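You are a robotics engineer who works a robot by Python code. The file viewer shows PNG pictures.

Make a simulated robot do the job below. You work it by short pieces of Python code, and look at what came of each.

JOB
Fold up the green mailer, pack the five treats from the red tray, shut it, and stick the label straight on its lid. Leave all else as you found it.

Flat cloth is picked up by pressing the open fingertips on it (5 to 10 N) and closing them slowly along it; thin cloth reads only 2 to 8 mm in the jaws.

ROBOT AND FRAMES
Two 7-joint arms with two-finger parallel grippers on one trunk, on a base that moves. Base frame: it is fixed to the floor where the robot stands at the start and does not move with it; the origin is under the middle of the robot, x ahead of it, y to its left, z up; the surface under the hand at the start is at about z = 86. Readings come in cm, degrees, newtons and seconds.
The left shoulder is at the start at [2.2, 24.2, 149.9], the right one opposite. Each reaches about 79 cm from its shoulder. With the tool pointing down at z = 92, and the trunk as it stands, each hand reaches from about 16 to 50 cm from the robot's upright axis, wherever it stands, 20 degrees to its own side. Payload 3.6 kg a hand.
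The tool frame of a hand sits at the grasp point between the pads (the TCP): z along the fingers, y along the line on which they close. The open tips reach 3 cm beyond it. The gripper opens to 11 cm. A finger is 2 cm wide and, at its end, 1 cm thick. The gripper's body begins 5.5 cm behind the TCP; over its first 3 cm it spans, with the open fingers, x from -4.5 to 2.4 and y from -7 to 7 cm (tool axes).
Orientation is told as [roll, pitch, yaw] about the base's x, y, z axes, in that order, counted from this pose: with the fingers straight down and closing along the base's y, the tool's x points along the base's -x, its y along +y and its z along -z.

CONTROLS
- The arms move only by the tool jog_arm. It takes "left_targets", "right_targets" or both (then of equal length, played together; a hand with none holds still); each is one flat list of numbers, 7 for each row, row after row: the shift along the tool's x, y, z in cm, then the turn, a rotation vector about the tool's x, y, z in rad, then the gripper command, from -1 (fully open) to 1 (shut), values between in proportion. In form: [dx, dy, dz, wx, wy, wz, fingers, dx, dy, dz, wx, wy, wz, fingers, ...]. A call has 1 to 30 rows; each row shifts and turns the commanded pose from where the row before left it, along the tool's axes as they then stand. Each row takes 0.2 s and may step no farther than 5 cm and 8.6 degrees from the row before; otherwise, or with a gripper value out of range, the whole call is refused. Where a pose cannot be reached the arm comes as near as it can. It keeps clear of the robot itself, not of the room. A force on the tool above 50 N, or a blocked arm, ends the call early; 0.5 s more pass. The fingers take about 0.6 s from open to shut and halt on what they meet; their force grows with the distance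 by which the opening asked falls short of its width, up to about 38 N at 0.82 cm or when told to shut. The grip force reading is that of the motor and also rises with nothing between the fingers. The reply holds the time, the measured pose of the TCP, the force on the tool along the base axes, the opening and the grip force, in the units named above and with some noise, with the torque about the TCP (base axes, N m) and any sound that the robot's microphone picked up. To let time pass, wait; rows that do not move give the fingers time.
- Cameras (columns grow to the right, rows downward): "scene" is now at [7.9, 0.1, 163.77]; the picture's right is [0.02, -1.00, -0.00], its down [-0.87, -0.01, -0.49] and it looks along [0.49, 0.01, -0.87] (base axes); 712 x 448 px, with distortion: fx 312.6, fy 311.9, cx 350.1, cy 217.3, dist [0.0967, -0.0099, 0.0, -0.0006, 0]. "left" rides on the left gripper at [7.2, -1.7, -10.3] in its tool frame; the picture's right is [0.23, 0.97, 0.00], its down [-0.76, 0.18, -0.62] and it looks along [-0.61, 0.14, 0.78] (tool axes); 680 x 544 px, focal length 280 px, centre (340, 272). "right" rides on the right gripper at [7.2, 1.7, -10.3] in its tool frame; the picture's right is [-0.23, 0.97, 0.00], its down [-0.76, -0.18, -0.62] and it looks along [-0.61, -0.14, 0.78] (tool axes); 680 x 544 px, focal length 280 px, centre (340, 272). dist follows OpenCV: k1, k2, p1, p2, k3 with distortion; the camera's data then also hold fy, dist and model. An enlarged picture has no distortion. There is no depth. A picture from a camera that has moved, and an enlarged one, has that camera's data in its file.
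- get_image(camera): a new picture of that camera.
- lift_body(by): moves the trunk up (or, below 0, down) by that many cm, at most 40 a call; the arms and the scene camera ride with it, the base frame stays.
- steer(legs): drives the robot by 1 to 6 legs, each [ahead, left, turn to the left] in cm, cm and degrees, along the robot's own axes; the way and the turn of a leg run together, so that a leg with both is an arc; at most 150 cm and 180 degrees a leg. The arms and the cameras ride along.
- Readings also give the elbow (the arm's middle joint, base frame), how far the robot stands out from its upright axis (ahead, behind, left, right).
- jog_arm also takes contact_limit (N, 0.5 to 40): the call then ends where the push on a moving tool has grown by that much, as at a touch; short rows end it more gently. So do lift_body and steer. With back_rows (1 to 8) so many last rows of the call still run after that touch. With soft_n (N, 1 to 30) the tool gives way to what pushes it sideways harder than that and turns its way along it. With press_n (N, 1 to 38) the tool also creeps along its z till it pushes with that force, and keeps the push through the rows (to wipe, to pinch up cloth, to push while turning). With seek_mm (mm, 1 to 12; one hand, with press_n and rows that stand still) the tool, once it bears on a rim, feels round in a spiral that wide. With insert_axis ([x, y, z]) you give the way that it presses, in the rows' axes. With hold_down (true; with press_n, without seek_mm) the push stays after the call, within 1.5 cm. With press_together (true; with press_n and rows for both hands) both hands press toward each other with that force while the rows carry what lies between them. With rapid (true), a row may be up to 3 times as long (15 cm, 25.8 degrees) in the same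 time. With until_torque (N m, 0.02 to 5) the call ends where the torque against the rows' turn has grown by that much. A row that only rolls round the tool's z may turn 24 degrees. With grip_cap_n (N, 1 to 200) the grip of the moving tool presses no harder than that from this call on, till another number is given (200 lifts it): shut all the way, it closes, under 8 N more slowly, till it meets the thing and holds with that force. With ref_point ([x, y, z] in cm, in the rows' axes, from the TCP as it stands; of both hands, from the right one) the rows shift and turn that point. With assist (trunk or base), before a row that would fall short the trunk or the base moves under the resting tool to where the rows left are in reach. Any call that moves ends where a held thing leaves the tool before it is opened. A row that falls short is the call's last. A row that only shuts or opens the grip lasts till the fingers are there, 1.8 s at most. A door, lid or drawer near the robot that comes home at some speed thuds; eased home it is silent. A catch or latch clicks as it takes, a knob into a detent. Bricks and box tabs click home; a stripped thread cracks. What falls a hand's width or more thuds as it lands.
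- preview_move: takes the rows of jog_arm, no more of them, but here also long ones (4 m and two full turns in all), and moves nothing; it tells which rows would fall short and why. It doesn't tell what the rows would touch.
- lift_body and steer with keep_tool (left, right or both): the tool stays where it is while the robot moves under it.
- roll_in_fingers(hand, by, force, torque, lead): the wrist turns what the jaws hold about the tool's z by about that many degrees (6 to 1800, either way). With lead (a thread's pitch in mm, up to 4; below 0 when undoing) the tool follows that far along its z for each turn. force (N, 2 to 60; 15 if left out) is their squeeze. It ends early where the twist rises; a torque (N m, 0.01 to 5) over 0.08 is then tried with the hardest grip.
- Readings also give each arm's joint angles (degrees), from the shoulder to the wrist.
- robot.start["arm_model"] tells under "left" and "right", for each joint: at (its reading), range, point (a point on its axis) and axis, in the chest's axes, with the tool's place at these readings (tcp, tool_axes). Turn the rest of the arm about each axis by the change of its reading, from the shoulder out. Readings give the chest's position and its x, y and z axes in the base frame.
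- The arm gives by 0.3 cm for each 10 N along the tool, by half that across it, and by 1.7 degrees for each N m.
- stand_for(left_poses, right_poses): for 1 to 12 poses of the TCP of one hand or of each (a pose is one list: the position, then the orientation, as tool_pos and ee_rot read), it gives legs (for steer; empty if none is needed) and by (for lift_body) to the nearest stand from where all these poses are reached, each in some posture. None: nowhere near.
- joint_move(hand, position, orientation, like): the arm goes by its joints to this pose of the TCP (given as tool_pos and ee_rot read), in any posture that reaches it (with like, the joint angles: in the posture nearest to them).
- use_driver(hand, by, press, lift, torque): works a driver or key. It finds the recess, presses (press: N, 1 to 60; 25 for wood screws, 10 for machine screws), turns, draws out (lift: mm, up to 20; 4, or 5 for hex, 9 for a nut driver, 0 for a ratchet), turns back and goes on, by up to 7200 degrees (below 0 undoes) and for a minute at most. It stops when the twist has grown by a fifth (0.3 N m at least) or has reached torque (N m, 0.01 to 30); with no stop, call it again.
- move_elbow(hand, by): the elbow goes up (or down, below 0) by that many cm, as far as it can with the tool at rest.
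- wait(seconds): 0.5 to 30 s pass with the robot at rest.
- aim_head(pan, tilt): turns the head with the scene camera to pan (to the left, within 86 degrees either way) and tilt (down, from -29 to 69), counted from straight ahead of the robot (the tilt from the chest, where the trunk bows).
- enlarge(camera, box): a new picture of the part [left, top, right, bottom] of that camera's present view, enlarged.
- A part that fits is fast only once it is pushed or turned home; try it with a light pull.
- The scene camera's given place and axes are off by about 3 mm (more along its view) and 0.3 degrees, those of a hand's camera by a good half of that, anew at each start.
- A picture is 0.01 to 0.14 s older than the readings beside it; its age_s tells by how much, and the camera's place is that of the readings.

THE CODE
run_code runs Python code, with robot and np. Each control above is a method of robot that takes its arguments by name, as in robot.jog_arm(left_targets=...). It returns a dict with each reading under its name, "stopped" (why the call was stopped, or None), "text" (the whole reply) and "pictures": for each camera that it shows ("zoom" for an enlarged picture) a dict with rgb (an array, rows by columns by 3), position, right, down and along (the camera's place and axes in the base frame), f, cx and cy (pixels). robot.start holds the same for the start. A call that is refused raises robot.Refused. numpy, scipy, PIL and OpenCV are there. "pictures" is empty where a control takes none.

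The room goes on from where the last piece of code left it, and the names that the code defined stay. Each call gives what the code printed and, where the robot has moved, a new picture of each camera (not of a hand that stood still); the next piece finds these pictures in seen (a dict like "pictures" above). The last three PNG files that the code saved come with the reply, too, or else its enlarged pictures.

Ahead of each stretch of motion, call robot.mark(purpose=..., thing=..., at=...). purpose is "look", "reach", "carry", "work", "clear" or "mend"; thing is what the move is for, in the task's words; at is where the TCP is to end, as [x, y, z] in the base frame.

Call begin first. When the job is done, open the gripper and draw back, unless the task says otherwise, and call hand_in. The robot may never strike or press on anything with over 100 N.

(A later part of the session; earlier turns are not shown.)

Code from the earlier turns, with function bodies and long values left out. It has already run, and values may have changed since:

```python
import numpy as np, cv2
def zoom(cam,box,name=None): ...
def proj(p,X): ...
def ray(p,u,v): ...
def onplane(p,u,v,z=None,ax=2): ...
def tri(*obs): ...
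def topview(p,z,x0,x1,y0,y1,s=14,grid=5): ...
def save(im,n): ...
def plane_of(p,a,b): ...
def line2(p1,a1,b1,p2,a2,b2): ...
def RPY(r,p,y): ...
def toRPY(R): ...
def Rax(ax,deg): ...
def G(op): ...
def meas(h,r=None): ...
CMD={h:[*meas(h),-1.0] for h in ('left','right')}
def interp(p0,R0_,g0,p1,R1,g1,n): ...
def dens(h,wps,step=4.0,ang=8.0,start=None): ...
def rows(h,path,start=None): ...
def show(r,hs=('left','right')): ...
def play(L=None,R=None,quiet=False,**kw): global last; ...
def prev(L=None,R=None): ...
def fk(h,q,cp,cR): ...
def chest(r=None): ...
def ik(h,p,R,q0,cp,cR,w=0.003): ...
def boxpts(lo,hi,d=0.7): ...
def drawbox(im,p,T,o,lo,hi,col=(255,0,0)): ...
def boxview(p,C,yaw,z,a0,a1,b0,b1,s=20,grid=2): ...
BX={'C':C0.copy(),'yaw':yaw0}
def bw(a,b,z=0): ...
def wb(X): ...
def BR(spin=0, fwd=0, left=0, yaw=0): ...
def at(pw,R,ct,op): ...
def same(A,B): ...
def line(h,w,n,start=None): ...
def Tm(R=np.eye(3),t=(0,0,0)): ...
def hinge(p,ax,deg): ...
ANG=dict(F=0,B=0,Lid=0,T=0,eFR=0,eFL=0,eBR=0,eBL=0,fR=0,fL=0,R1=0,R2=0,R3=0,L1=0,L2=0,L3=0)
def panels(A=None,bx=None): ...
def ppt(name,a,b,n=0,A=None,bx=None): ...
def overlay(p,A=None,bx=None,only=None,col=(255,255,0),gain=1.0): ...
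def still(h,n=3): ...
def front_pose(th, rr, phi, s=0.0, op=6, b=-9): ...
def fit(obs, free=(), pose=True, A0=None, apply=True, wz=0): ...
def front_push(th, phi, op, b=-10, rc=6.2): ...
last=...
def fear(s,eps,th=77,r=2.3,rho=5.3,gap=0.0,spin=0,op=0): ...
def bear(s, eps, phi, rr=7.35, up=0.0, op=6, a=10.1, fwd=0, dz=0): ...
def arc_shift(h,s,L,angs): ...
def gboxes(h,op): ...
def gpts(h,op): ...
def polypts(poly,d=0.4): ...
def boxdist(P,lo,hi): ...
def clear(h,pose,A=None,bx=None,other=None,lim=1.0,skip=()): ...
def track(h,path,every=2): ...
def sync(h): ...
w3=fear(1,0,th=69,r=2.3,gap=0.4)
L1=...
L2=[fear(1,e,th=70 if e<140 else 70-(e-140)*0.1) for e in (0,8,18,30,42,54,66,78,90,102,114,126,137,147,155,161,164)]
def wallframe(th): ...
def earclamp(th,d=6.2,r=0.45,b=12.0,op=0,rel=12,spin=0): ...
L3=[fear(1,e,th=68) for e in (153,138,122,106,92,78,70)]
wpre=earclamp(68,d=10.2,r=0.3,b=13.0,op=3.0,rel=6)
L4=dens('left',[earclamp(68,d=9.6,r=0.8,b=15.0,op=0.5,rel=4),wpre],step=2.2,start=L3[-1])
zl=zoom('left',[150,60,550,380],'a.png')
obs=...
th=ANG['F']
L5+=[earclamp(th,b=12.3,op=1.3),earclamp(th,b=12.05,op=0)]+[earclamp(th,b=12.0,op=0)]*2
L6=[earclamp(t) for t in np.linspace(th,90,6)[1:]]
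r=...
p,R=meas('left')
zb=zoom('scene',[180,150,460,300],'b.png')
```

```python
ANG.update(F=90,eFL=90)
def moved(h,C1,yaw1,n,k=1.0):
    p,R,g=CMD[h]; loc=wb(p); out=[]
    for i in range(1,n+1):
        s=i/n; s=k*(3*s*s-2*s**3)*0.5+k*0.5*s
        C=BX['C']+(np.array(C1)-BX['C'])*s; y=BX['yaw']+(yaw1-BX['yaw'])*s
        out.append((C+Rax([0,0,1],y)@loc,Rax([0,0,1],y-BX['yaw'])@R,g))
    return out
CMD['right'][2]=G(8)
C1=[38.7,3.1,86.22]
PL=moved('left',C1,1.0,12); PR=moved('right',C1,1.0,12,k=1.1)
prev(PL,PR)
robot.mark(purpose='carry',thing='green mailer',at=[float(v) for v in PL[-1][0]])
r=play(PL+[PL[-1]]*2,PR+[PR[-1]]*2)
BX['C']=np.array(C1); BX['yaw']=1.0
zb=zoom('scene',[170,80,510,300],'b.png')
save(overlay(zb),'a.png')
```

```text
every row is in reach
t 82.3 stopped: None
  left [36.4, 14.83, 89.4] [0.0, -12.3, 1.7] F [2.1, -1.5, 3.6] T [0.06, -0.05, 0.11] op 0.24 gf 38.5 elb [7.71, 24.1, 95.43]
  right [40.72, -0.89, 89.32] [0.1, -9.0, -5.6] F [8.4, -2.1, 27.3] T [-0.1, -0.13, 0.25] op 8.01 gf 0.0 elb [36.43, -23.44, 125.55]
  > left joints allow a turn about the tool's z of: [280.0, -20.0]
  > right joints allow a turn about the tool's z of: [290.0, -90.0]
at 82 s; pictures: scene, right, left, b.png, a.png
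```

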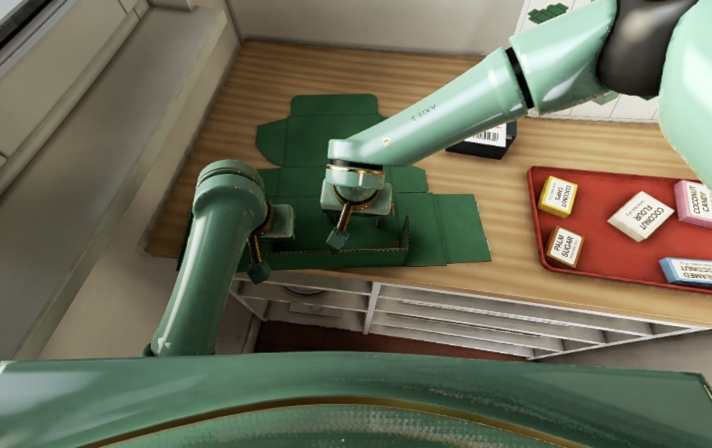

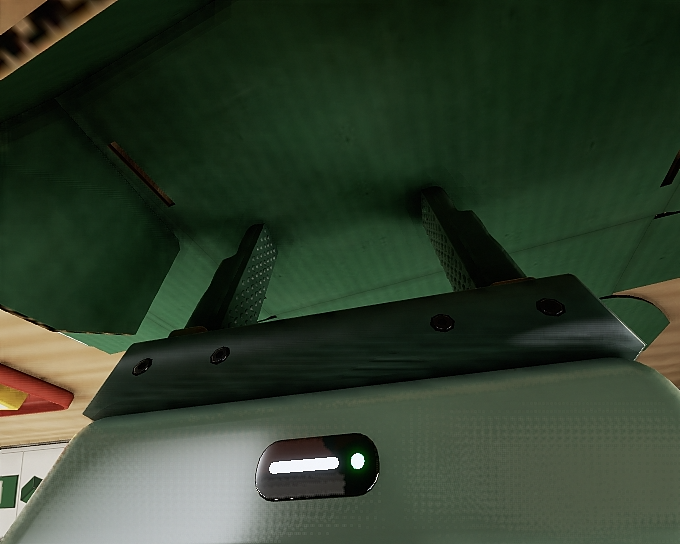

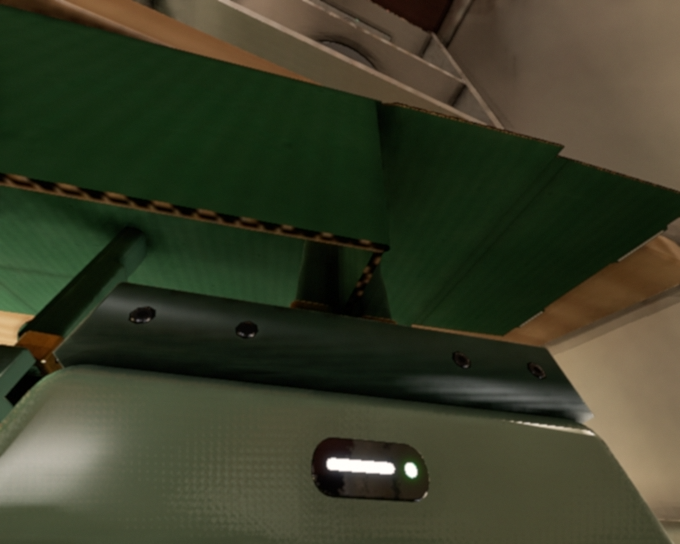

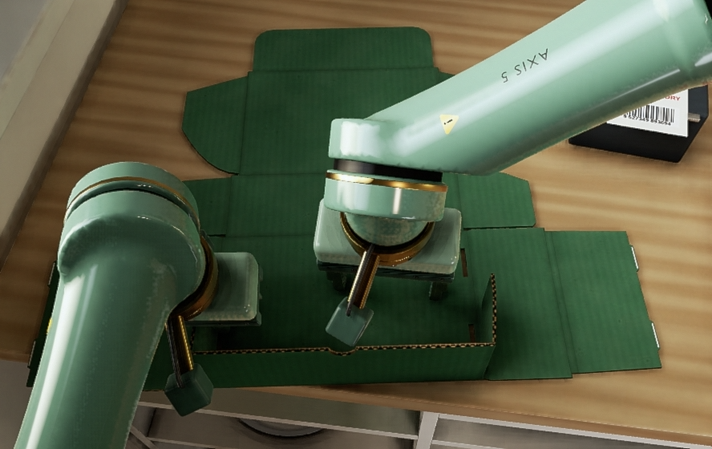

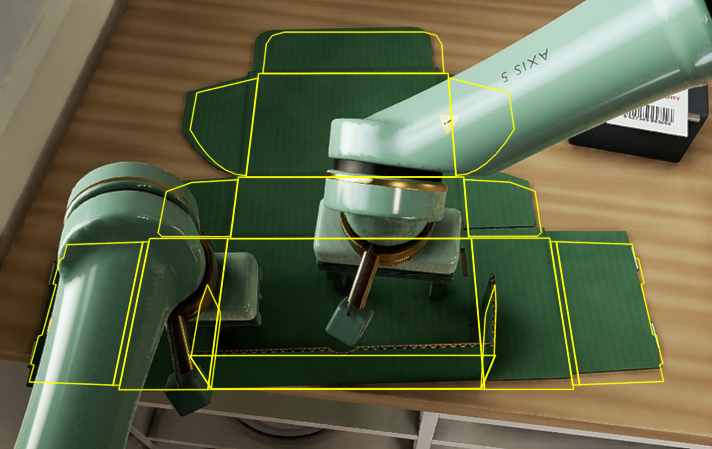

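```python
obs=[(zb,493,344,'F',-15.6,-12),(zb,492,275,'eFR',-13.75,-19.3),(zb,571,377,'base',-8,-20.15),(zb,541,229,'base',8,-20.15),(zb,626,232,'base',7.25,-28.3),(zb,661,367,'base',-7.25,-28.3),(zb,27,386,'base',-7.25,28.3),(zb,247,71,'base',31.2,11.2),(zb,436,68,'base',31.2,-11.2),(zb,357,347,'F',-15.6,-1.05),(zb,330,348,'F',-15.6,1.05),(zb,187,92,'base',28.1,18.1)]
fit(obs,['F','eFR'])
Rz=lambda: Rax([0,0,1],BX['yaw'])
def Rb_(ax,deg): return Rax(Rz()@np.array(ax,float),deg)
def rot_about(pose,pt,ax,deg):
    Q=Rb_(ax,deg); P=bw(*pt); return (P+Q@(pose[0]-P),Q@pose[1],pose[2])
def flap_pose(th,left,fwd,up,op,r=15.9,bb=-18.05,lift=0.0):
    # right finger's pad under the lid flap's outer edge; up = cm from the tip
    t=np.radians(th); E=bw(7.95+r*np.cos(t),bb,-0.15+r*np.sin(t)+lift)
    return at(E,BR(left=left,fwd=fwd),[0,-op/2,3-up],op)
for left,fwd,op in ((30,10,8),(35,20,8),(40,25,8),(35,20,11)):
    w=flap_pose(0,left,fwd,2.0,op,lift=2.7)
    q,e,ea=ik('right',w[0],w[1],last['right_joint angles'],*chest())
    print(left,fwd,op,w[0].round(1),q.round(0),round(e,1),clear('right',w,lim=2,skip=('fR','Lid','eBR','B')))
    prev(R=[w])
```

```text
C [39.17  3.37 86.22] yaw 2.81 {'F': np.float64(90.7), 'eFR': np.float64(81.3)} res [0.12 0.06 0.12 0.26 0.08 0.   0.12 0.05 0.18 0.14 0.12 0.14]
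30 10 8 [ 63.2 -10.6  91.6] [  78.   20.  -96.   53.  -90.   55. -172.] 1.3 [('body', 'disp', 1.7), ('f-', 'table', 0.4)]
right hand would fall short: row 1 (row 1: joint 7 at its end (1 is at the shoulder); short by 3.4 cm and 4.0 degrees; another posture of the arm reaches the last pose; with assist the robot looks for a place from which the rows are in reach)
35 20 8 [ 62.7 -10.8  91.7] [  75.   26.  -93.   61.  -90.   43. -172.] 1.0 [('u-', 'disp', 1.9), ('body', 'disp', 0.4), ('body', 'label', 1.9), ('f-', 'table', 0.3), ('u-', 'table', 2.0)]
right hand would fall short: row 1 (row 1: joint 7 at its end (1 is at the shoulder); short by 2.7 cm and 5.0 degrees; another posture of the arm reaches the last pose; with assist the robot looks for a place from which the rows are in reach)
40 25 8 [ 62.3 -11.1  91.8] [  94.   14. -147.   54. -145.  -35.  -42.] 0.0 [('u-', 'disp', 1.4), ('body', 'disp', -0.5), ('body', 'label', 0.6), ('wrist', 'label', 1.9), ('f-', 'table', 0.3), ('u-', 'table', 1.8)]
right hand would fall short: row 1 (row 1: joint 7 at its end (1 is at the shoulder); short by 3.4 cm and 7.0 degrees; another posture of the arm reaches the last pose; with assist the robot looks for a place from which the rows are in reach)
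35 20 11 [62.3 -9.6 92.5] [  76.   25.  -93.   62.  -90.   44. -172.] 0.8 [('u-', 'disp', 1.9), ('body', 'disp', 1.8), ('f-', 'table', 0.3), ('u-', 'table', 2.0)]
right hand would fall short: row 1 (row 1: joint 7 at its end (1 is at the shoulder); short by 2.1 cm and 4.0 degrees; another posture of the arm reaches the last pose; with assist the robot looks for a place from which the rows are in reach)
at 82 s; pictures: scene
```

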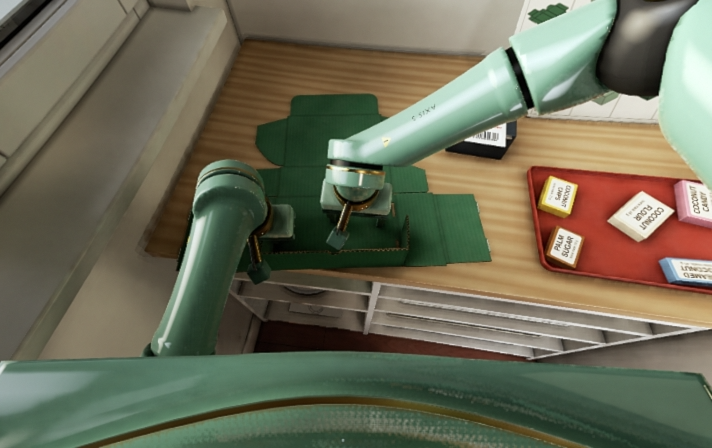

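```python
def unit(v): v=np.asarray(v,float); return v/np.linalg.norm(v)
def Rfy(f,y):
    f=unit(f); y=unit(np.asarray(y,float)-f*(f@np.asarray(y,float))); return Rz()@np.c_[np.cross(y,f),y,f]
def lid_pose(th,f,up,op,r=15.9,bb=-18.05,lift=0.0,twist=0):
    t=np.radians(th); rh=np.array([np.cos(t),0,np.sin(t)])
    E=bw(7.95+r*np.cos(t),bb,-0.15+r*np.sin(t)+lift)
    y=np.cross(rh,unit(f)); R=Rfy(f,y)@Rax([0,0,1],twist)
    return at(E,R,[0,-op/2,3-up],op)
sched=[(0,(0.22,0.54,-0.81),2.7),(10,(0.26,0.6,-0.76),2.7),(25,(0.35,0.68,-0.65),0),(45,(0.48,0.7,-0.53),0),(70,(0.6,0.69,-0.4),0),(95,(0.68,0.67,-0.3),0),(115,(0.72,0.65,-0.24),0)]
path=[lid_pose(th,f,2.0,10,lift=l) for th,f,l in sched]
for seed in ([30,10,-30,80,-45,120,-70],[50,20,-60,70,-70,90,-100],[94,14,-147,54,-145,-35,-42],[60,20,-70,70,90,-60,60]):
    q=np.array(seed,float); cp,cR=chest(); print('seed',seed)
    for w,s in zip(path,sched):
        q,e,ea=ik('right',w[0],w[1],q,cp,cR); print('  ',s[0],q.round(0),round(e,1),round(ea,1),'elbow',fk('right',q,cp,cR)[2][3].round(0))
for w,s in zip(path,sched): print(s[0],w[0].round(1),w[1][:,1].round(2),clear('right',w,A={'B':s[0]+(10 if s[2] else 0)},lim=1.5,other=CMD['left']))
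for th in (105,110,115,120): print(th,clear('left',CMD['left'],A={'B':th},lim=2,skip=('base','eFL','L1','F')))
print(last['right_joint angles'])
```

```text
seed [30, 10, -30, 80, -45, 120, -70]
   0 [  75.   20.  -88.   51.  -90.   55. -172.] 0.6 3.1 elbow [ 34. -32. 116.]
   10 [  76.   26.  -87.   61.  -90.   51. -172.] 0.6 3.3 elbow [ 33. -35. 117.]
   25 [  73.   34.  -86.   76.  -90.   38. -172.] 0.7 4.1 elbow [ 31. -40. 117.]
   45 [  76.   45.  -93.   93.  -91.   21. -172.] 0.1 0.4 elbow [ 28. -44. 119.]
   70 [  52.   53.  -69.  115. -139.   24. -156.] 0.0 0.0 elbow [ 21. -48. 113.]
   95 [  21.   53.  -47.  128. -164.   27. -165.] 0.0 0.0 elbow [ 12. -48. 108.]
   115 [  10.   59.  -45.  128. -164.    9. -172.] 1.3 8.0 elbow [  9. -50. 109.]
seed [50, 20, -60, 70, -70, 90, -100]
   0 [  75.   20.  -89.   51.  -90.   55. -172.] 0.6 3.1 elbow [ 34. -32. 117.]
   10 [  76.   26.  -87.   61.  -90.   51. -172.] 0.6 3.3 elbow [ 33. -35. 117.]
   25 [  73.   34.  -86.   76.  -90.   38. -172.] 0.7 4.1 elbow [ 31. -40. 117.]
   45 [  76.   45.  -93.   93.  -91.   21. -172.] 0.1 0.4 elbow [ 28. -44. 119.]
   70 [  52.   53.  -69.  115. -139.   24. -156.] 0.0 0.0 elbow [ 21. -48. 113.]
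   95 [  21.   53.  -47.  128. -164.   27. -165.] 0.0 0.0 elbow [ 12. -48. 108.]
   115 [  10.   59.  -45.  128. -164.    9. -172.] 1.3 8.0 elbow [  9. -50. 109.]
seed [94, 14, -147, 54, -145, -35, -42]
   0 [  93.    7. -147.   42. -164.  -45.   -1.] 0.0 0.1 elbow [ 36. -27. 123.]
   10 [  98.   13. -144.   55. -164.  -38.  -12.] 0.0 0.0 elbow [ 36. -30. 126.]
   25 [  98.   24. -135.   70. -164.  -26.  -36.] 0.0 0.0 elbow [ 34. -35. 126.]
   45 [  97.   39. -125.   93. -164.   -6.  -70.] 0.0 0.0 elbow [ 31. -42. 126.]
   70 [  72.   55.  -94.  115. -164.   16. -117.] 0.0 0.0 elbow [ 24. -48. 119.]
   95 [  21.   54.  -47.  128. -164.   27. -165.] 0.0 0.0 elbow [ 13. -48. 108.]
   115 [  10.   59.  -45.  128. -164.    9. -172.] 1.3 8.0 elbow [  9. -50. 109.]
seed [60, 20, -70, 70, 90, -60, 60]
   0 [ 66.  14. -60.  42. 105. -71.  34.] 0.0 0.0 elbow [ 33. -29. 113.]
   10 [ 64.  20. -58.  55. 105. -70.  33.] 0.0 0.0 elbow [ 32. -33. 112.]
   25 [ 56.  27. -54.  70. 103. -61.  24.] 0.0 0.0 elbow [ 29. -37. 110.]
   45 [ 47.  37. -49.  93.  90. -50.  21.] 0.0 0.0 elbow [ 24. -41. 108.]
   70 [ 32.  44. -42. 115.  68. -41.  19.] 0.0 0.0 elbow [ 18. -45. 106.]
   95 [ 11.  46. -34. 128.  45. -33.  10.] 0.0 0.0 elbow [ 10. -46. 104.]
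   115 [ -5.  46. -31. 132.  26. -21.  -3.] 0.0 0.0 elbow [  4. -46. 104.]
0 [63.5 -9.9 92.4] [-0.04  0.83  0.55] [('f-', 'fR', 0.0), ('u-', 'fR', 0.3), ('f-', 'table', 0.4)]
10 [ 62.7 -10.2  95.3] [-0.14  0.79  0.59] [('f-', 'fR', 0.1), ('u-', 'fR', 0.3)]
25 [ 60.5 -10.7  96.5] [-0.32  0.72  0.61] [('f-', 'fR', 0.1), ('u-', 'fR', 0.5)]
45 [ 56.1 -11.  100.3] [-0.53  0.69  0.49] [('f-', 'fR', 0.1), ('u-', 'fR', 0.5)]
70 [ 49.4 -11.3 102.6] [-0.69  0.68  0.24] [('f-', 'fR', 0.1), ('u-', 'fR', 0.3)]
95 [ 42.2 -11.7 101.9] [-0.75  0.66 -0.06] [('f-', 'fR', 0.1), ('u-', 'fR', 0.2)]
115 [ 37.  -12.2  99.1] [-0.72  0.61 -0.32] [('f-', 'fR', 0.0), ('u-', 'fR', 0.0)]
105 [('f+', 'table', 0.3), ('f-', 'table', 0.3)]
110 [('wrist', 'T', 1.7), ('f+', 'table', 0.3), ('f-', 'table', 0.3)]
115 [('body', 'Lid', 1.0), ('wrist', 'Lid', 0.5), ('wrist', 'T', -0.7), ('body', 'fL', 0.9), ('wrist', 'fL', 0.7), ('f+', 'table', 0.3), ('f-', 'table', 0.3)]
120 [('body', 'Lid', -0.4), ('wrist', 'Lid', -1.5), ('wrist', 'T', -2.5), ('body', 'fL', -0.5), ('wrist', 'fL', -1.2), ('f+', 'table', 0.3), ('f-', 'table', 0.3)]
[96.1, 3.0, -127.2, 96.2, -121.3, 64.3, -91.8]
at 82 s; pictures: none, as the robot has not moved
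```

```python
def lid_pose(th,f,up,op,r=16.2,bb=-18.05,lift=0.0,twist=0):
    t=np.radians(th); rh=np.array([np.cos(t),0,np.sin(t)])
    E=bw(7.95+r*np.cos(t),bb,-0.15+r*np.sin(t)+lift)
    y=np.cross(rh,unit(f)); R=Rfy(f,y)@Rax([0,0,1],twist)
    return at(E,R,[1.0,-op/2,3-up],op)
sched=[(0,(0.22,0.52,-0.82),2.8),(10,(0.25,0.6,-0.76),2.8),(25,(0.33,0.66,-0.67),0),(45,(0.45,0.67,-0.59),0),(70,(0.58,0.66,-0.48),0),(95,(0.68,0.62,-0.39),0),(112,(0.72,0.6,-0.35),0)]
for tw in (25,40):
    path=[lid_pose(th,f,2.0,10,lift=l,twist=tw) for th,f,l in sched]
    P=dens('right',[(bw(3,-8,12),BR(fwd=10,spin=-15),G(9))]+path,step=4)
    print('twist',tw); prev(R=P); track('right',P,3)
    for w,s in zip(path,sched): print(s[0],clear('right',w,A={'B':s[0]+(10 if s[2] else 0)},lim=1.5,other=CMD['left']))
```

```text
twist 25
right hand would fall short: row 10, 23 (row 10: joint 7 at its end (1 is at the shoulder); short by 0.7 cm and 1.0 degrees; another posture of the arm reaches the last pose; with assist the robot looks for a place from which the rows are in reach)
0 [  99.    6. -126.  100. -120.   65.  -91.] 0.0 elbow [ 36. -25. 127.] wrist [ 38.  -2. 110.]
3 [ 104.   17. -122.  101. -114.   63.  -97.] 0.0 elbow [ 35. -31. 130.] wrist [ 43.  -7. 116.]
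6 [  91.   22. -112.   75.  -97.   53. -123.] 0.0 elbow [ 35. -34. 124.] wrist [ 53. -14. 113.]
9 [  75.    6.  -81.   19.  -88.   66. -172.] 0.5 elbow [ 35. -25. 117.] wrist [ 63. -21. 108.]
12 [  70.   26.  -73.   57.  -90.   56. -170.] 0.0 elbow [ 32. -35. 115.] wrist [ 58. -24. 110.]
15 [  65.   44.  -72.   95. -110.   39. -150.] 0.0 elbow [ 27. -44. 115.] wrist [ 48. -24. 114.]
18 [  53.   53.  -65.  120. -144.   37. -134.] 0.0 elbow [ 21. -48. 114.] wrist [ 38. -24. 114.]
21 [  12.   44.  -32.  136. -164.   49. -164.] 0.0 elbow [ 10. -45. 104.] wrist [ 28. -23. 111.]
22 [   3.   44.  -29.  138. -164.   44. -172.] 0.3 elbow [  7. -45. 103.] wrist [ 25. -23. 110.]
0 [('f-', 'fR', 0.1), ('u-', 'fR', 0.4), ('f-', 'table', 0.5)]
10 [('f-', 'fR', 0.2), ('u-', 'fR', 0.4)]
25 [('f-', 'fR', 0.1), ('u-', 'fR', 0.5)]
45 [('f-', 'fR', 0.1), ('u-', 'fR', 0.5)]
70 [('f-', 'fR', 0.1), ('u-', 'fR', 0.5)]
95 [('f-', 'fR', 0.1), ('u-', 'fR', 0.4)]
112 [('f-', 'fR', 0.1), ('u-', 'fR', 0.3)]
twist 40
right hand would fall short: row 10 (row 10: the arm is stretched; short by 1.6 cm and 3.0 degrees; another posture of the arm reaches the last pose; with assist the robot looks for a place from which the rows are in reach)
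0 [  99.    6. -126.  100. -120.   65.  -91.] 0.0 elbow [ 36. -25. 127.] wrist [ 38.  -2. 110.]
3 [ 104.   17. -121.  100. -113.   63.  -97.] 0.0 elbow [ 35. -31. 130.] wrist [ 43.  -7. 116.]
6 [  90.   22. -111.   72.  -95.   55. -119.] 0.0 elbow [ 35. -33. 123.] wrist [ 54. -15. 112.]
9 [  77.    3.  -91.   11.  -74.   66. -163.] 1.0 elbow [ 35. -23. 117.] wrist [ 64. -22. 108.]
12 [  76.   25.  -85.   51.  -73.   52. -161.] 0.0 elbow [ 33. -35. 117.] wrist [ 59. -25. 110.]
15 [  78.   45.  -89.   92.  -95.   28. -135.] 0.0 elbow [ 28. -44. 120.] wrist [ 49. -25. 114.]
18 [  65.   55.  -78.  118. -144.   31. -110.] 0.0 elbow [ 23. -48. 117.] wrist [ 39. -24. 115.]
21 [  17.   48.  -36.  136. -164.   48. -143.] 0.0 elbow [ 12. -46. 105.] wrist [ 29. -24. 112.]
22 [   1.   37.  -23.  139. -164.   53. -166.] 0.0 elbow [  6. -42. 101.] wrist [ 26. -23. 111.]
0 [('f-', 'fR', 0.1), ('u-', 'fR', 0.4), ('body', 'disp', 0.6), ('f-', 'table', 0.3)]
10 [('f-', 'fR', 0.2), ('u-', 'fR', 0.4)]
25 [('f-', 'fR', 0.1), ('u-', 'fR', 0.5)]
45 [('f-', 'fR', 0.2), ('u-', 'fR', 0.5)]
70 [('f+', 'Lid', 1.4), ('f+', 'T', 1.4), ('f-', 'fR', 0.2), ('u-', 'fR', 0.5)]
95 [('f+', 'Lid', 0.6), ('f+', 'T', 0.8), ('f+', 'fR', 1.4), ('f-', 'fR', 0.1), ('u-', 'fR', 0.4)]
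112 [('f+', 'Lid', 0.5), ('f+', 'T', 1.5), ('f-', 'fR', 0.1), ('u-', 'fR', 0.4)]
at 82 s; pictures: scene
```

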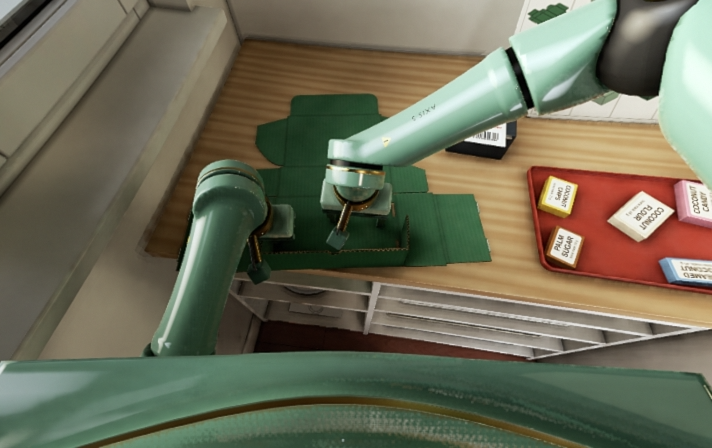

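```python
ROLL=6.5; hz=30.2*np.sin(np.radians(ROLL))
def lp(th,f,up,op,bb,tw,lift=0,r=14.9): return lid_pose(th,f,up,op,r=r,bb=bb,lift=lift,twist=tw)
f0=(0.30,0.53,-0.79)
pre=lp(0,f0,-0.6,10,-18.6,28,hz); ins0=lp(0,f0,2.6,10,-18.6,28,hz); ins1=lp(0,f0,2.7,10,-17.9,28,hz)
S2=[(18,(0.33,0.62,-0.71),2.7,-17.8,28),(26,(0.37,0.68,-0.63),2.9,-17.6,28),(38,(0.44,0.70,-0.56),3.0,-17.4,28),(52,(0.5,0.70,-0.51),3.0,-17.3,28),(70,(0.57,0.68,-0.46),3.0,-17.3,30),(92,(0.64,0.65,-0.41),3.0,-17.4,33),(114,(0.67,0.63,-0.39),3.0,-17.4,36)]
lift_path=[lp(th,f,up,10,bb,tw) for th,f,up,bb,tw in S2]
p,R,g=CMD['right']
RA=dens('right',[(p+[0,0,2.0],R,g),(bw(9,-9,9.5),BR(fwd=14,left=8,spin=-12),G(10)),pre],step=3)
P=dens('right',[ins0,ins1]+lift_path,step=4,start=RA[-1])
prev(R=RA+P)
Lroll=[rot_about(CMD['left'],(0,12.2,-0.2),(1,0,0),-ROLL*k/6) for k in range(1,7)]
prev(L=Lroll)
for w in (pre,ins0,ins1): print(clear('right',w,A={'B':12},lim=2))
for w,s in zip(lift_path,S2): print(s[0],clear('right',w,A={'B':s[0]},lim=1.5,other=CMD['left']))
print(len(RA)); 
for w in RA: print(clear('right',w,lim=1.0,other=CMD['left']),end=' ')
```

```text
every row is in reach
every row is in reach
[('f-', 'fR', 1.1), ('u-', 'disp', 0.8)]
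[('f-', 'fR', 0.4), ('u-', 'fR', 0.6), ('u-', 'disp', 1.3), ('body', 'disp', 0.9), ('f-', 'table', 0.7)]
[('f-', 'fR', 0.1), ('u-', 'fR', -0.0), ('body', 'disp', 1.4), ('f-', 'table', 0.6)]
18 [('f-', 'fR', 0.3), ('u-', 'fR', 0.0)]
26 [('f-', 'fR', 0.4), ('u-', 'fR', -0.1)]
38 [('f-', 'fR', 0.5), ('u-', 'fR', -0.2)]
52 [('f-', 'fR', 0.4), ('u-', 'fR', -0.3)]
70 [('f-', 'fR', 0.4), ('u-', 'fR', -0.3)]
92 [('f+', 'Lid', 1.2), ('f-', 'fR', 0.4), ('u-', 'fR', -0.3)]
114 [('f-', 'fR', 0.3), ('u-', 'fR', -0.2)]
12
[] [] [] [] [] [] [] [] [] [] [] [('u-', 'disp', 0.8)]
at 82 s; pictures: scene
```

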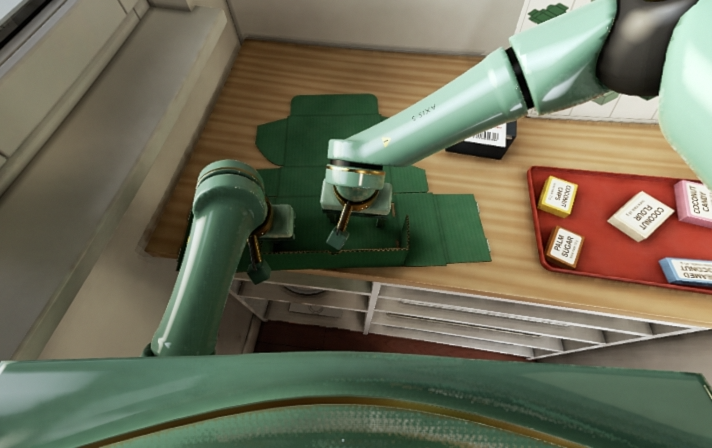

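```python
pre=lp(0,(0.29,0.45,-0.845),-1.0,10,-18.7,28,hz)
RA=dens('right',[(p+[0,0,2.0],R,g),(bw(9,-9,9.5),BR(fwd=14,left=8,spin=-12),G(10)),pre],step=3)
L_level=tuple(CMD['left'])
LA=still('left',3)+Lroll
prev(LA,RA)
robot.mark(purpose='reach',thing='lid flap of the green mailer',at=[float(v) for v in ins1[0]])
r=play(LA,RA)
za=zoom('right',[100,50,550,410],'a.png')
zb=zoom('scene',[230,70,530,290],'b.png')
```

```text
every row is in reach
t 85.0 stopped: None
  left [36.34, 15.42, 89.43] [-6.1, -12.3, 2.5] F [-0.6, -0.4, 4.2] T [0.28, 0.08, -0.05] op 0.24 gf 38.1 elb [7.2, 25.02, 95.46]
  right [64.64, -12.84, 95.53] [32.3, -0.2, -29.4] F [0.3, -0.7, -0.6] T [-0.02, -0.02, 0.02] op 10.01 gf 0.1 elb [34.38, -33.13, 120.06]
  > left joints allow a turn about the tool's z of: [280.0, -20.0]
  > right joints allow a turn about the tool's z of: [340.0, -20.0]
at 85 s; pictures: scene, right, left, a.png, b.png
```

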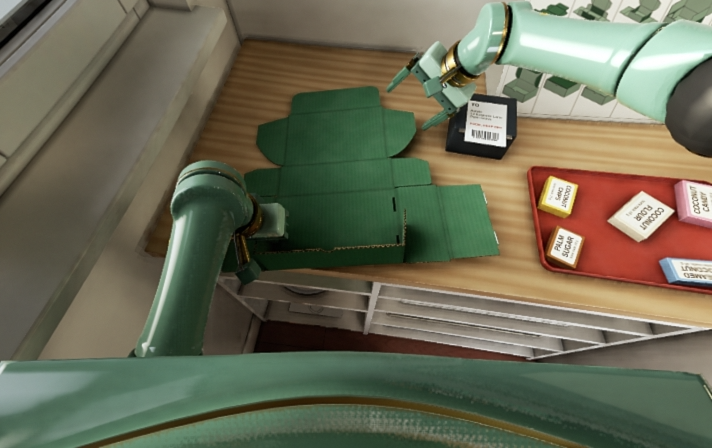

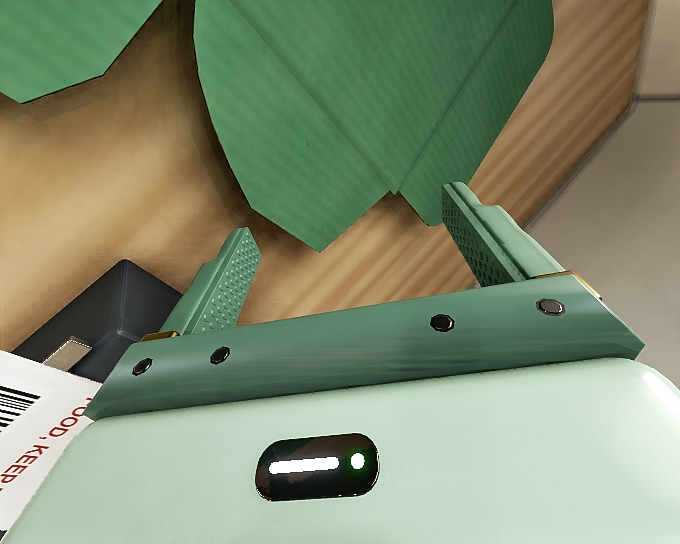

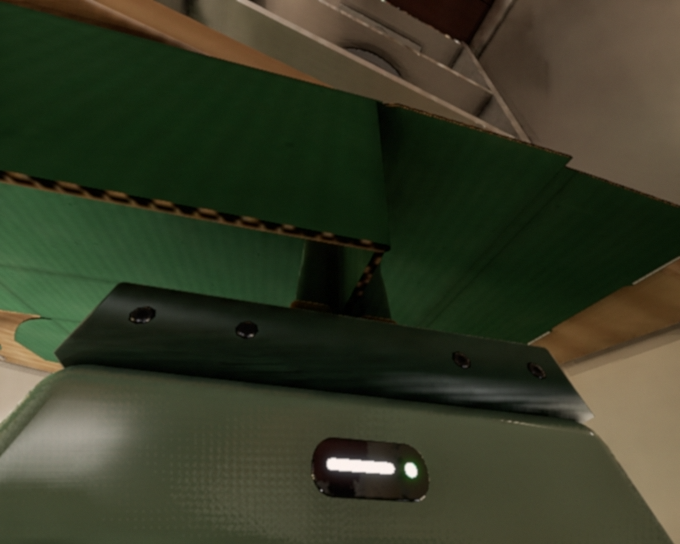

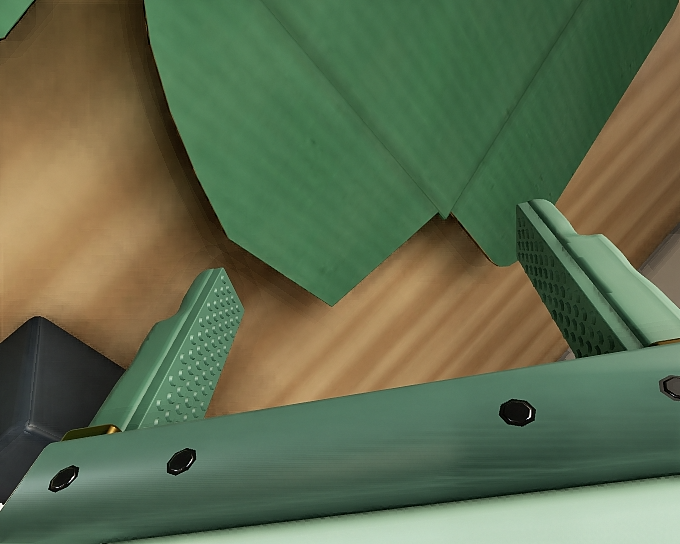

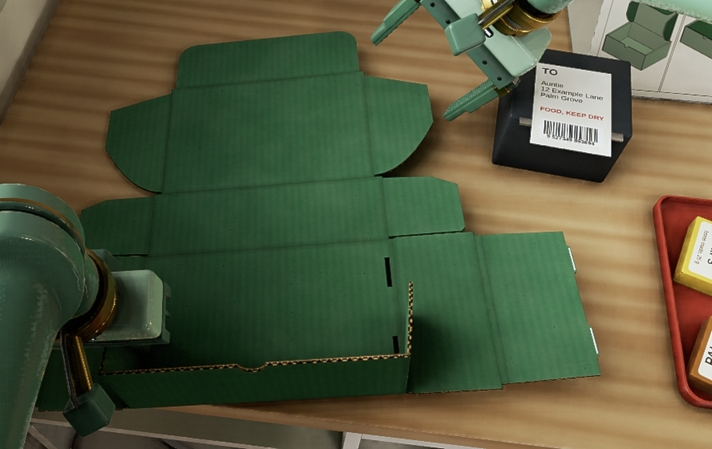

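```python
for a,b in (((229,238),(432,123)),((332,306),(428,84))):
    X,e=tri((za,*a),(zb,*b)); print(wb(X).round(2),e)
p,R=meas('right'); print('pad tip near corner',wb(p+R@[1,-5,3]).round(2),'far',wb(p+R@[-1,-5,3]).round(2))
print(wb(ins1[0]+ins1[1]@[1,-5,3]).round(2),wb(ins1[0]+ins1[1]@[-1,-5,3]).round(2),wb(ins1[0]+ins1[1]@[-1,-6,3]).round(2))
```

```text
[ 22.54 -18.13   2.62] [0.01, 0.01]
[ 27.93 -18.23   3.19] [0.08, 0.08]
pad tip near corner [ 22.42 -19.14   4.1 ] far [ 24.11 -20.2    4.11]
[ 23.66 -16.47   1.13] [ 25.35 -17.54   1.05] [ 24.9  -18.2    0.44]
at 85 s; pictures: none, as the robot has not moved
```

```python
ins0=lp(0,f0,2.3,10,-18.7,28,2.85); ins1=lp(0,f0,2.35,10,-18.1,28,2.9)
print(clear('right',ins0,A={'B':10},lim=1.2))
PR=dens('right',[ins0,ins1],step=1.2)
r=play(R=PR,contact_limit=6)
mid=lp(14,(0.32,0.60,-0.73),2.4,10,-17.9,28)
LB=Lroll[::-1][1:]+[L_level]
robot.mark(purpose='work',thing='back wall of the green mailer',at=[float(v) for v in lift_path[-1][0]])
if not r['stopped']:
    r=play(LB,line('right',mid,6))
    r=play(L=still('left',3),press_n=20,hold_down=True); show(r,['right'])
za=zoom('right',[100,50,550,410],'a.png')
zb=zoom('scene',[230,70,530,290],'b.png')
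```

```text
[('f-', 'fR', 0.5), ('u-', 'fR', 0.9), ('u-', 'disp', 1.1), ('body', 'disp', 0.5), ('f-', 'table', 0.4)]
t 87.1 stopped: None
  right [65.47, -11.16, 92.24] [37.4, 2.1, -29.7] F [-1.2, -0.8, 0.1] T [-0.01, 0.02, 0.01] op 10.01 gf 0.0 elb [34.37, -29.55, 117.3]
  > right joints allow a turn about the tool's z of: [340.0, -10.0]
t 88.9 stopped: None
  left [36.23, 14.97, 89.45] [-0.3, -12.3, 1.4] F [-0.5, 1.8, 3.6] T [-0.18, -0.03, -0.01] op 0.24 gf 37.7 elb [7.73, 23.76, 95.73]
  right [64.47, -11.1, 93.31] [43.0, -1.9, -23.5] F [1.3, -1.8, -1.3] T [-0.02, -0.09, 0.1] op 10.02 gf 0.4 elb [33.33, -32.78, 116.76]
  > left joints allow a turn about the tool's z of: [280.0, -20.0]
  > right joints allow a turn about the tool's z of: [360.0, -10.0]
t 89.6 stopped: None
  left [36.25, 14.96, 89.43] [-0.1, -12.0, 1.3] F [-3.8, 2.8, 18.9] T [-0.1, 0.28, -0.02] op 0.24 gf 37.9 elb [7.85, 23.56, 95.66]
  > left joints allow a turn about the tool's z of: [280.0, -20.0]
t 89.6 stopped: None
  right [64.44, -11.16, 93.31] [43.0, -1.8, -23.4] F [1.8, -2.4, -0.9] T [-0.01, -0.1, 0.08] op 10.02 gf 0.1 elb [33.33, -32.78, 116.76]
  > left joints allow a turn about the tool's z of: [280.0, -20.0]
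at 90 s; pictures: scene, right, left, a.png, b.png
```

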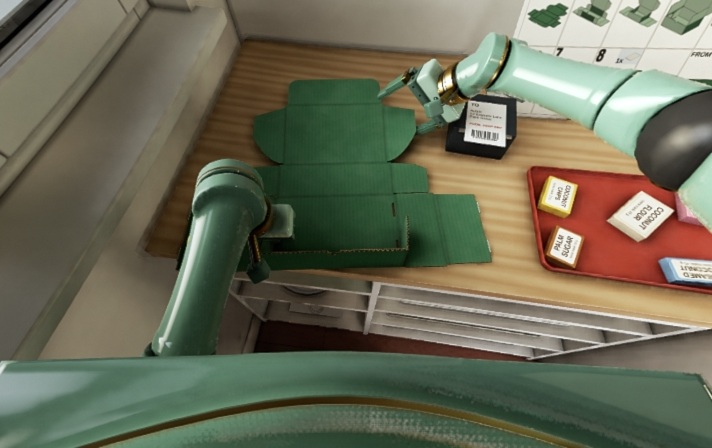

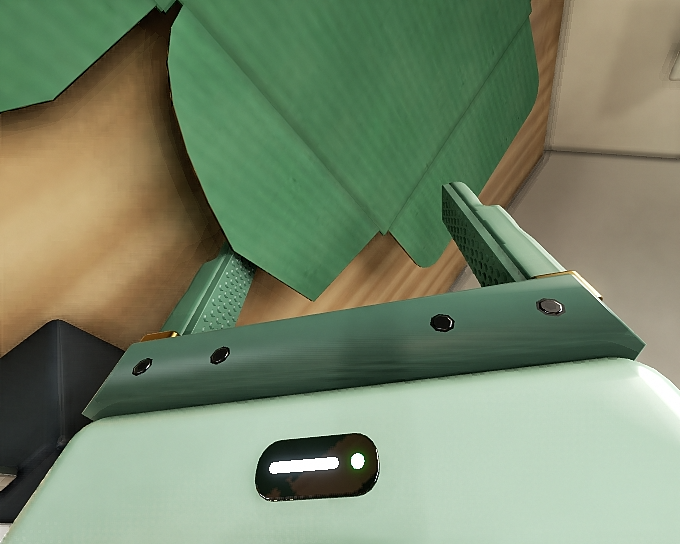

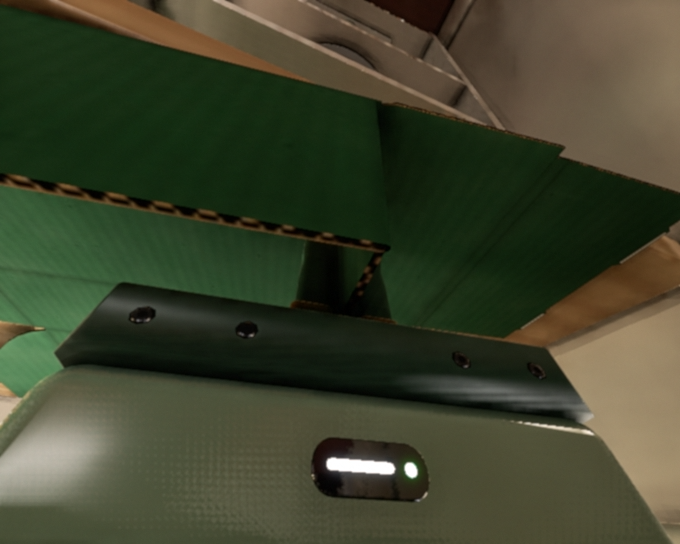

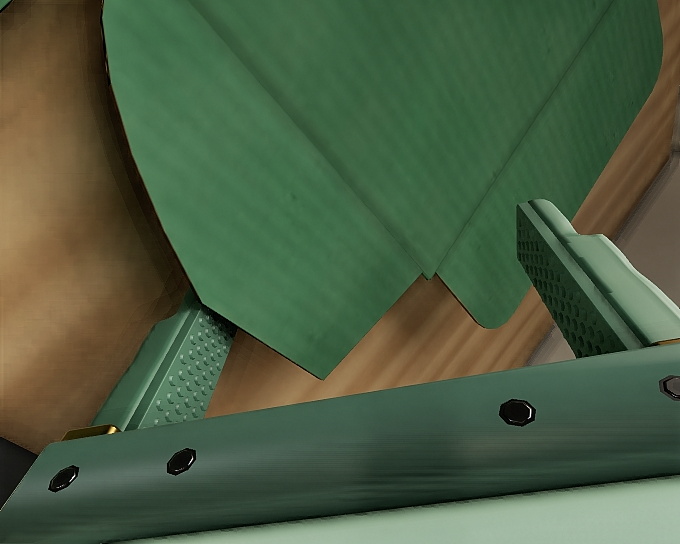

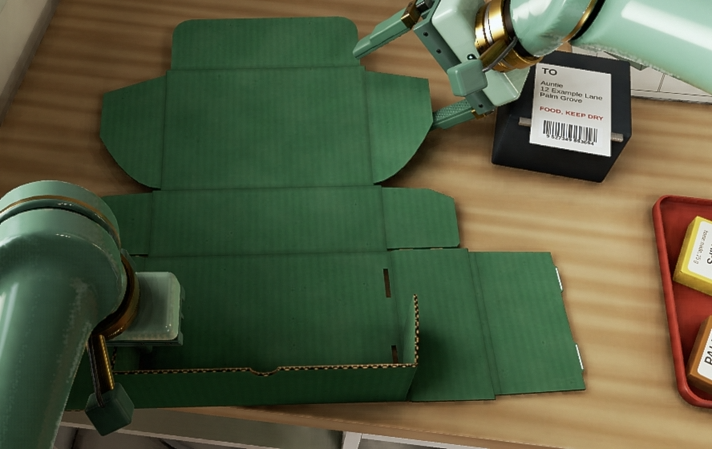

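```python
CMD['left'][2]=1.0
PR=dens('right',lift_path[:4],step=1.2)
r=play(R=PR+[PR[-1]]*2); show(r,['left'])
za=zoom('right',[100,50,550,410],'a.png')
zb=zoom('scene',[230,40,530,290],'b.png')
```

```text
t 93.3 stopped: None
  right [56.82, -10.12, 101.65] [55.2, -26.8, -15.3] F [-0.6, -1.2, -0.2] T [0.02, 0.0, 0.02] op 10.02 gf 0.0 elb [28.37, -43.76, 119.72]
  > right joints allow a turn about the tool's z of: [360.0, -20.0]
t 93.3 stopped: None
  left [36.32, 14.9, 89.42] [-0.1, -12.0, 0.9] F [-2.1, -0.8, 20.0] T [-0.02, 0.32, -0.09] op 0.24 gf 37.9 elb [7.85, 23.43, 95.16]
  > right joints allow a turn about the tool's z of: [360.0, -20.0]
at 93 s; pictures: scene, right, a.png, b.png
```

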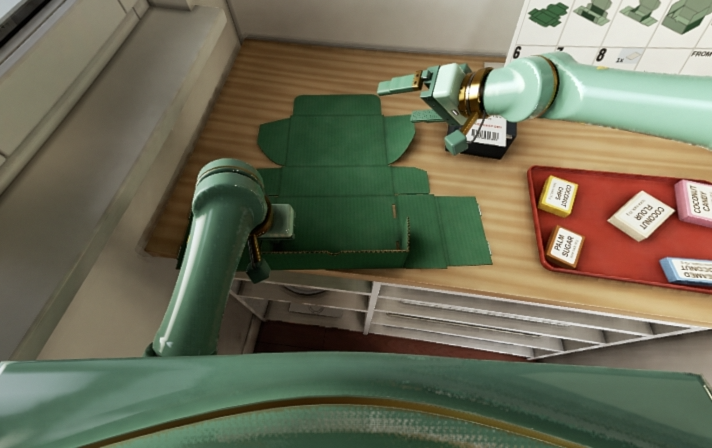

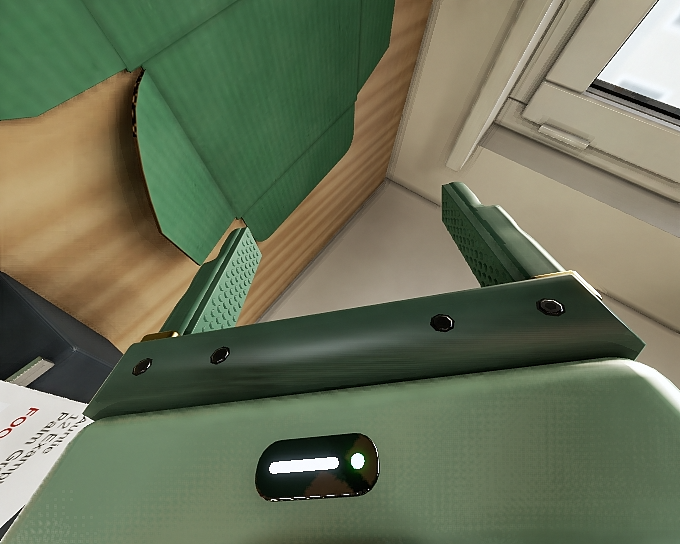

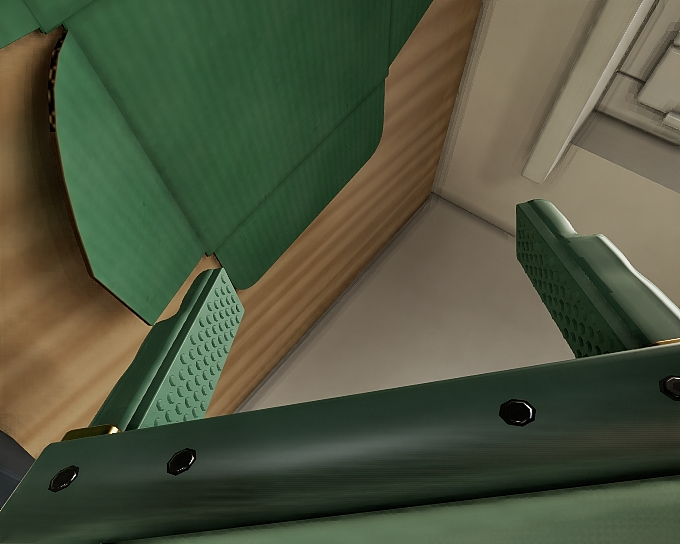

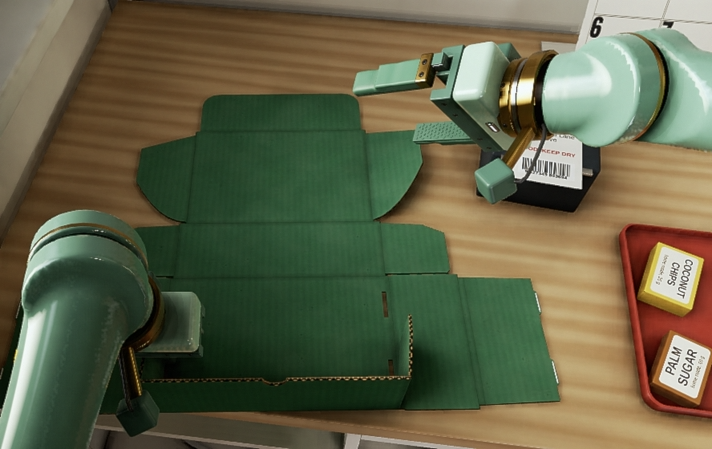

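```python
obs=[(za,93,276,'fR',22.45,-18.1),(za,151,325,'fR',28.05,-18.1),(za,214,254,'Lid',31.15,-11.2),(zb,422,162,'fR',22.45,-18.1),(zb,479,408,'base',-8,-20.15),(zb,457,274,'base',8,-20.15),(zb,540,279,'base',7.25,-28.3),(zb,559,401,'base',-7.25,-28.3),(zb,196,132,'Lid',31.15,11.2),(zb,365,131,'Lid',31.15,-11.2),(zb,409,376,'F',-15.6,-12)]
fit(obs,['fR','B','F'],A0={'fR':20})
def fork(th,gam,psi,op,tw=28,d0=2.0,r=15.6,opf=1.8):
    t=np.radians(th); rh=np.array([np.cos(t),0,np.sin(t)]); n=np.array([-np.sin(t),0,np.cos(t)])
    e=np.array([0,-1,0])*np.cos(np.radians(gam))+n*np.sin(np.radians(gam))
    f=-e*np.cos(np.radians(psi))+rh*np.sin(np.radians(psi))
    R=Rfy(f,np.cross(rh,f))@Rax([0,0,1],tw)
    P=np.array([7.95,-11.2,-0.1])+r*rh+d0*e
    return at(bw(*P),R,[0,opf/2-op/2,3],op)     # the lower finger keeps its place for any opening
FS=[(4,54,18,28),(14,52,14,28),(28,48,6,28),(45,44,-3,28),(65,40,-14,28),(87,37,-26,30),(108,35,-36,32)]
FP=[fork(th,gam,psi,1.8,tw) for th,gam,psi,tw in FS]
for w,s in zip(FP,FS): print(s[0],w[0].round(1),clear('right',w,A={'B':s[0],'fR':s[1]},lim=1.5,other=CMD['left']))
zf=wb(ppt('fR',23,-18.1))[2]; bf=wb(ppt('fR',23,-18.1))[1]; print(zf,bf)
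pre=lp(0,(0.29,0.45,-0.845),-1.0,8,bf-0.6,28,zf); ins0=lp(0,f0,1.7,8,bf-0.5,28,zf+0.1)
mid1=lp(0,f0,1.8,8,bf+2.2,28,zf+0.3)
deep=fork(3,54,18,6.0)
P=dens('right',[pre,ins0,mid1,deep,FP[0]]+FP[1:],step=3.5)
prev(R=P)
for w in (pre,ins0,mid1,deep): print(wb(w[0]+w[1]@[1,-(1-w[2])*2.75,3]).round(1),clear('right',w,lim=1.2,skip=('fR',)))
```

```text
C [38.85  3.18 86.22] yaw 1.88 {'fR': np.float64(25.3), 'B': np.float64(0.4), 'F': np.float64(92.2)} res [0.08 0.04 0.42 0.15 0.24 0.12 0.98 0.18 0.11 0.24 0.2 ]
4 [ 61.6 -10.1  91.1] [('f+', 'fR', 0.3), ('f-', 'fR', 0.4), ('u+', 'fR', 0.3), ('u-', 'fR', 0.4), ('body', 'disp', -0.2), ('body', 'label', 1.2), ('f-', 'table', 1.5)]
14 [ 60.8 -10.3  93.5] [('f+', 'fR', 0.3), ('f-', 'fR', 0.4), ('u+', 'fR', 0.3), ('u-', 'fR', 0.4), ('body', 'disp', 0.8)]
28 [ 59.  -10.7  96.6] [('f+', 'fR', 0.3), ('f-', 'fR', 0.4), ('u+', 'fR', 0.3), ('u-', 'fR', 0.4)]
45 [ 56.  -11.1  99.7] [('f+', 'fR', 0.3), ('f-', 'fR', 0.4), ('u+', 'fR', 0.3), ('u-', 'fR', 0.4)]
65 [ 51.3 -11.4 102.3] [('f+', 'fR', 0.3), ('f-', 'fR', 0.4), ('u+', 'fR', 0.3), ('u-', 'fR', 0.4)]
87 [ 45.4 -11.6 103.2] [('f+', 'Lid', 1.5), ('f+', 'fR', 0.2), ('f-', 'fR', 0.3), ('u+', 'fR', 0.2), ('u-', 'fR', 0.3)]
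108 [ 39.5 -11.6 101.8] [('f+', 'Lid', 1.2), ('f+', 'fR', 0.2), ('f-', 'fR', 0.3), ('u+', 'fR', 0.2), ('u-', 'fR', 0.3)]
3.0762757887422083 -17.400800763394226
every row is in reach
[ 22.6 -18.5   3.8] []
[ 23.4 -17.    1.7] [('u-', 'disp', 0.8), ('body', 'disp', -0.1), ('f-', 'table', 1.2)]
[ 23.4 -14.2   1.8] []
[ 22.2 -12.4   1.8] []
at 93 s; pictures: scene
```

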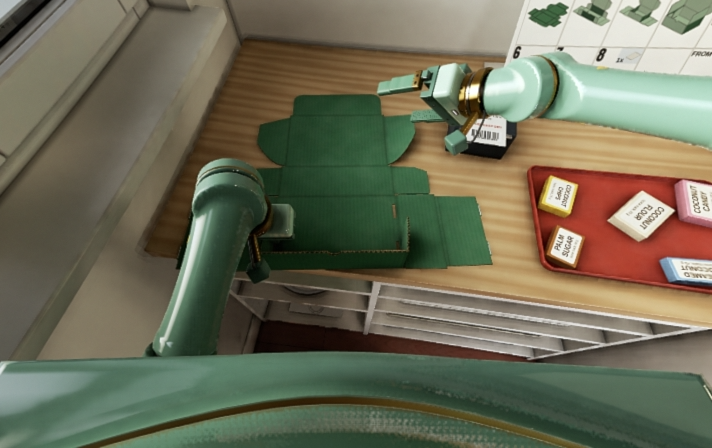

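```python
FS=[(6,61,18,26),(16,55,14,28),(28,49,6,28),(45,44,-3,28),(65,40,-14,28),(87,37,-26,30),(108,35,-36,32)]
FP=[fork(th,gam,psi,1.8,tw) for th,gam,psi,tw in FS]
f1=(0.30,0.47,-0.83)
pre=lp(0,(0.29,0.43,-0.855),-1.0,10,bf-0.6,26,zf); ins0=lp(0,f1,1.7,10,bf-0.5,26,zf)
mid1=lp(0,f1,1.8,9,bf+2.2,26,zf+0.3); deep=fork(4,61,18,7.0,26)
for w in (pre,ins0,mid1,deep,FP[0],FP[1]): print(wb(w[0]+w[1]@[1,-(1-w[2])*2.75,3]).round(1),clear('right',w,lim=1.2,skip=('fR','Lid')))
PA=dens('right',[(*pre,3.0),(*ins0,1.5),(*mid1,1.0),(*deep,1.0)])
PB=[fork(4+2*k/4,61,18,7.0-5.2*k/4,26) for k in range(1,5)]
prev(R=PA+PB+dens('right',FP[1:],step=4,start=PB[-1]))
robot.mark(purpose='mend',thing='lid flap of the green mailer',at=[float(v) for v in FP[0][0]])
r=play(R=PA+PB+[PB[-1]]*2); show(r,['left'])
za=zoom('right',[100,50,550,410],'a.png')
zb=zoom('scene',[230,40,530,290],'b.png')
```

```text
[ 22.6 -18.4   3.8] []
[ 23.4 -17.1   1.5] [('f-', 'table', 1.1)]
[ 23.4 -14.4   1.7] []
[ 22.2 -12.3   2.1] []
[ 22.1 -12.3   2.6] []
[ 21.4 -12.4   5. ] []
every row is in reach
t 97.4 stopped: None
  right [61.3, -9.92, 91.57] [36.9, -7.2, -29.4] F [0.0, -0.5, -1.1] T [0.04, -0.03, 0.08] op 1.54 gf 2.5 elb [33.45, -35.04, 119.03]
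  > right joints allow a turn about the tool's z of: [300.0, -40.0]
t 97.4 stopped: None
  left [36.34, 14.79, 89.43] [-0.2, -12.1, 1.4] F [-1.0, 1.1, 20.8] T [-0.11, 0.34, 0.08] op 0.24 gf 38.3 elb [7.97, 23.39, 95.44]
  > right joints allow a turn about the tool's z of: [300.0, -40.0]
at 97 s; pictures: scene, right, a.png, b.png
```

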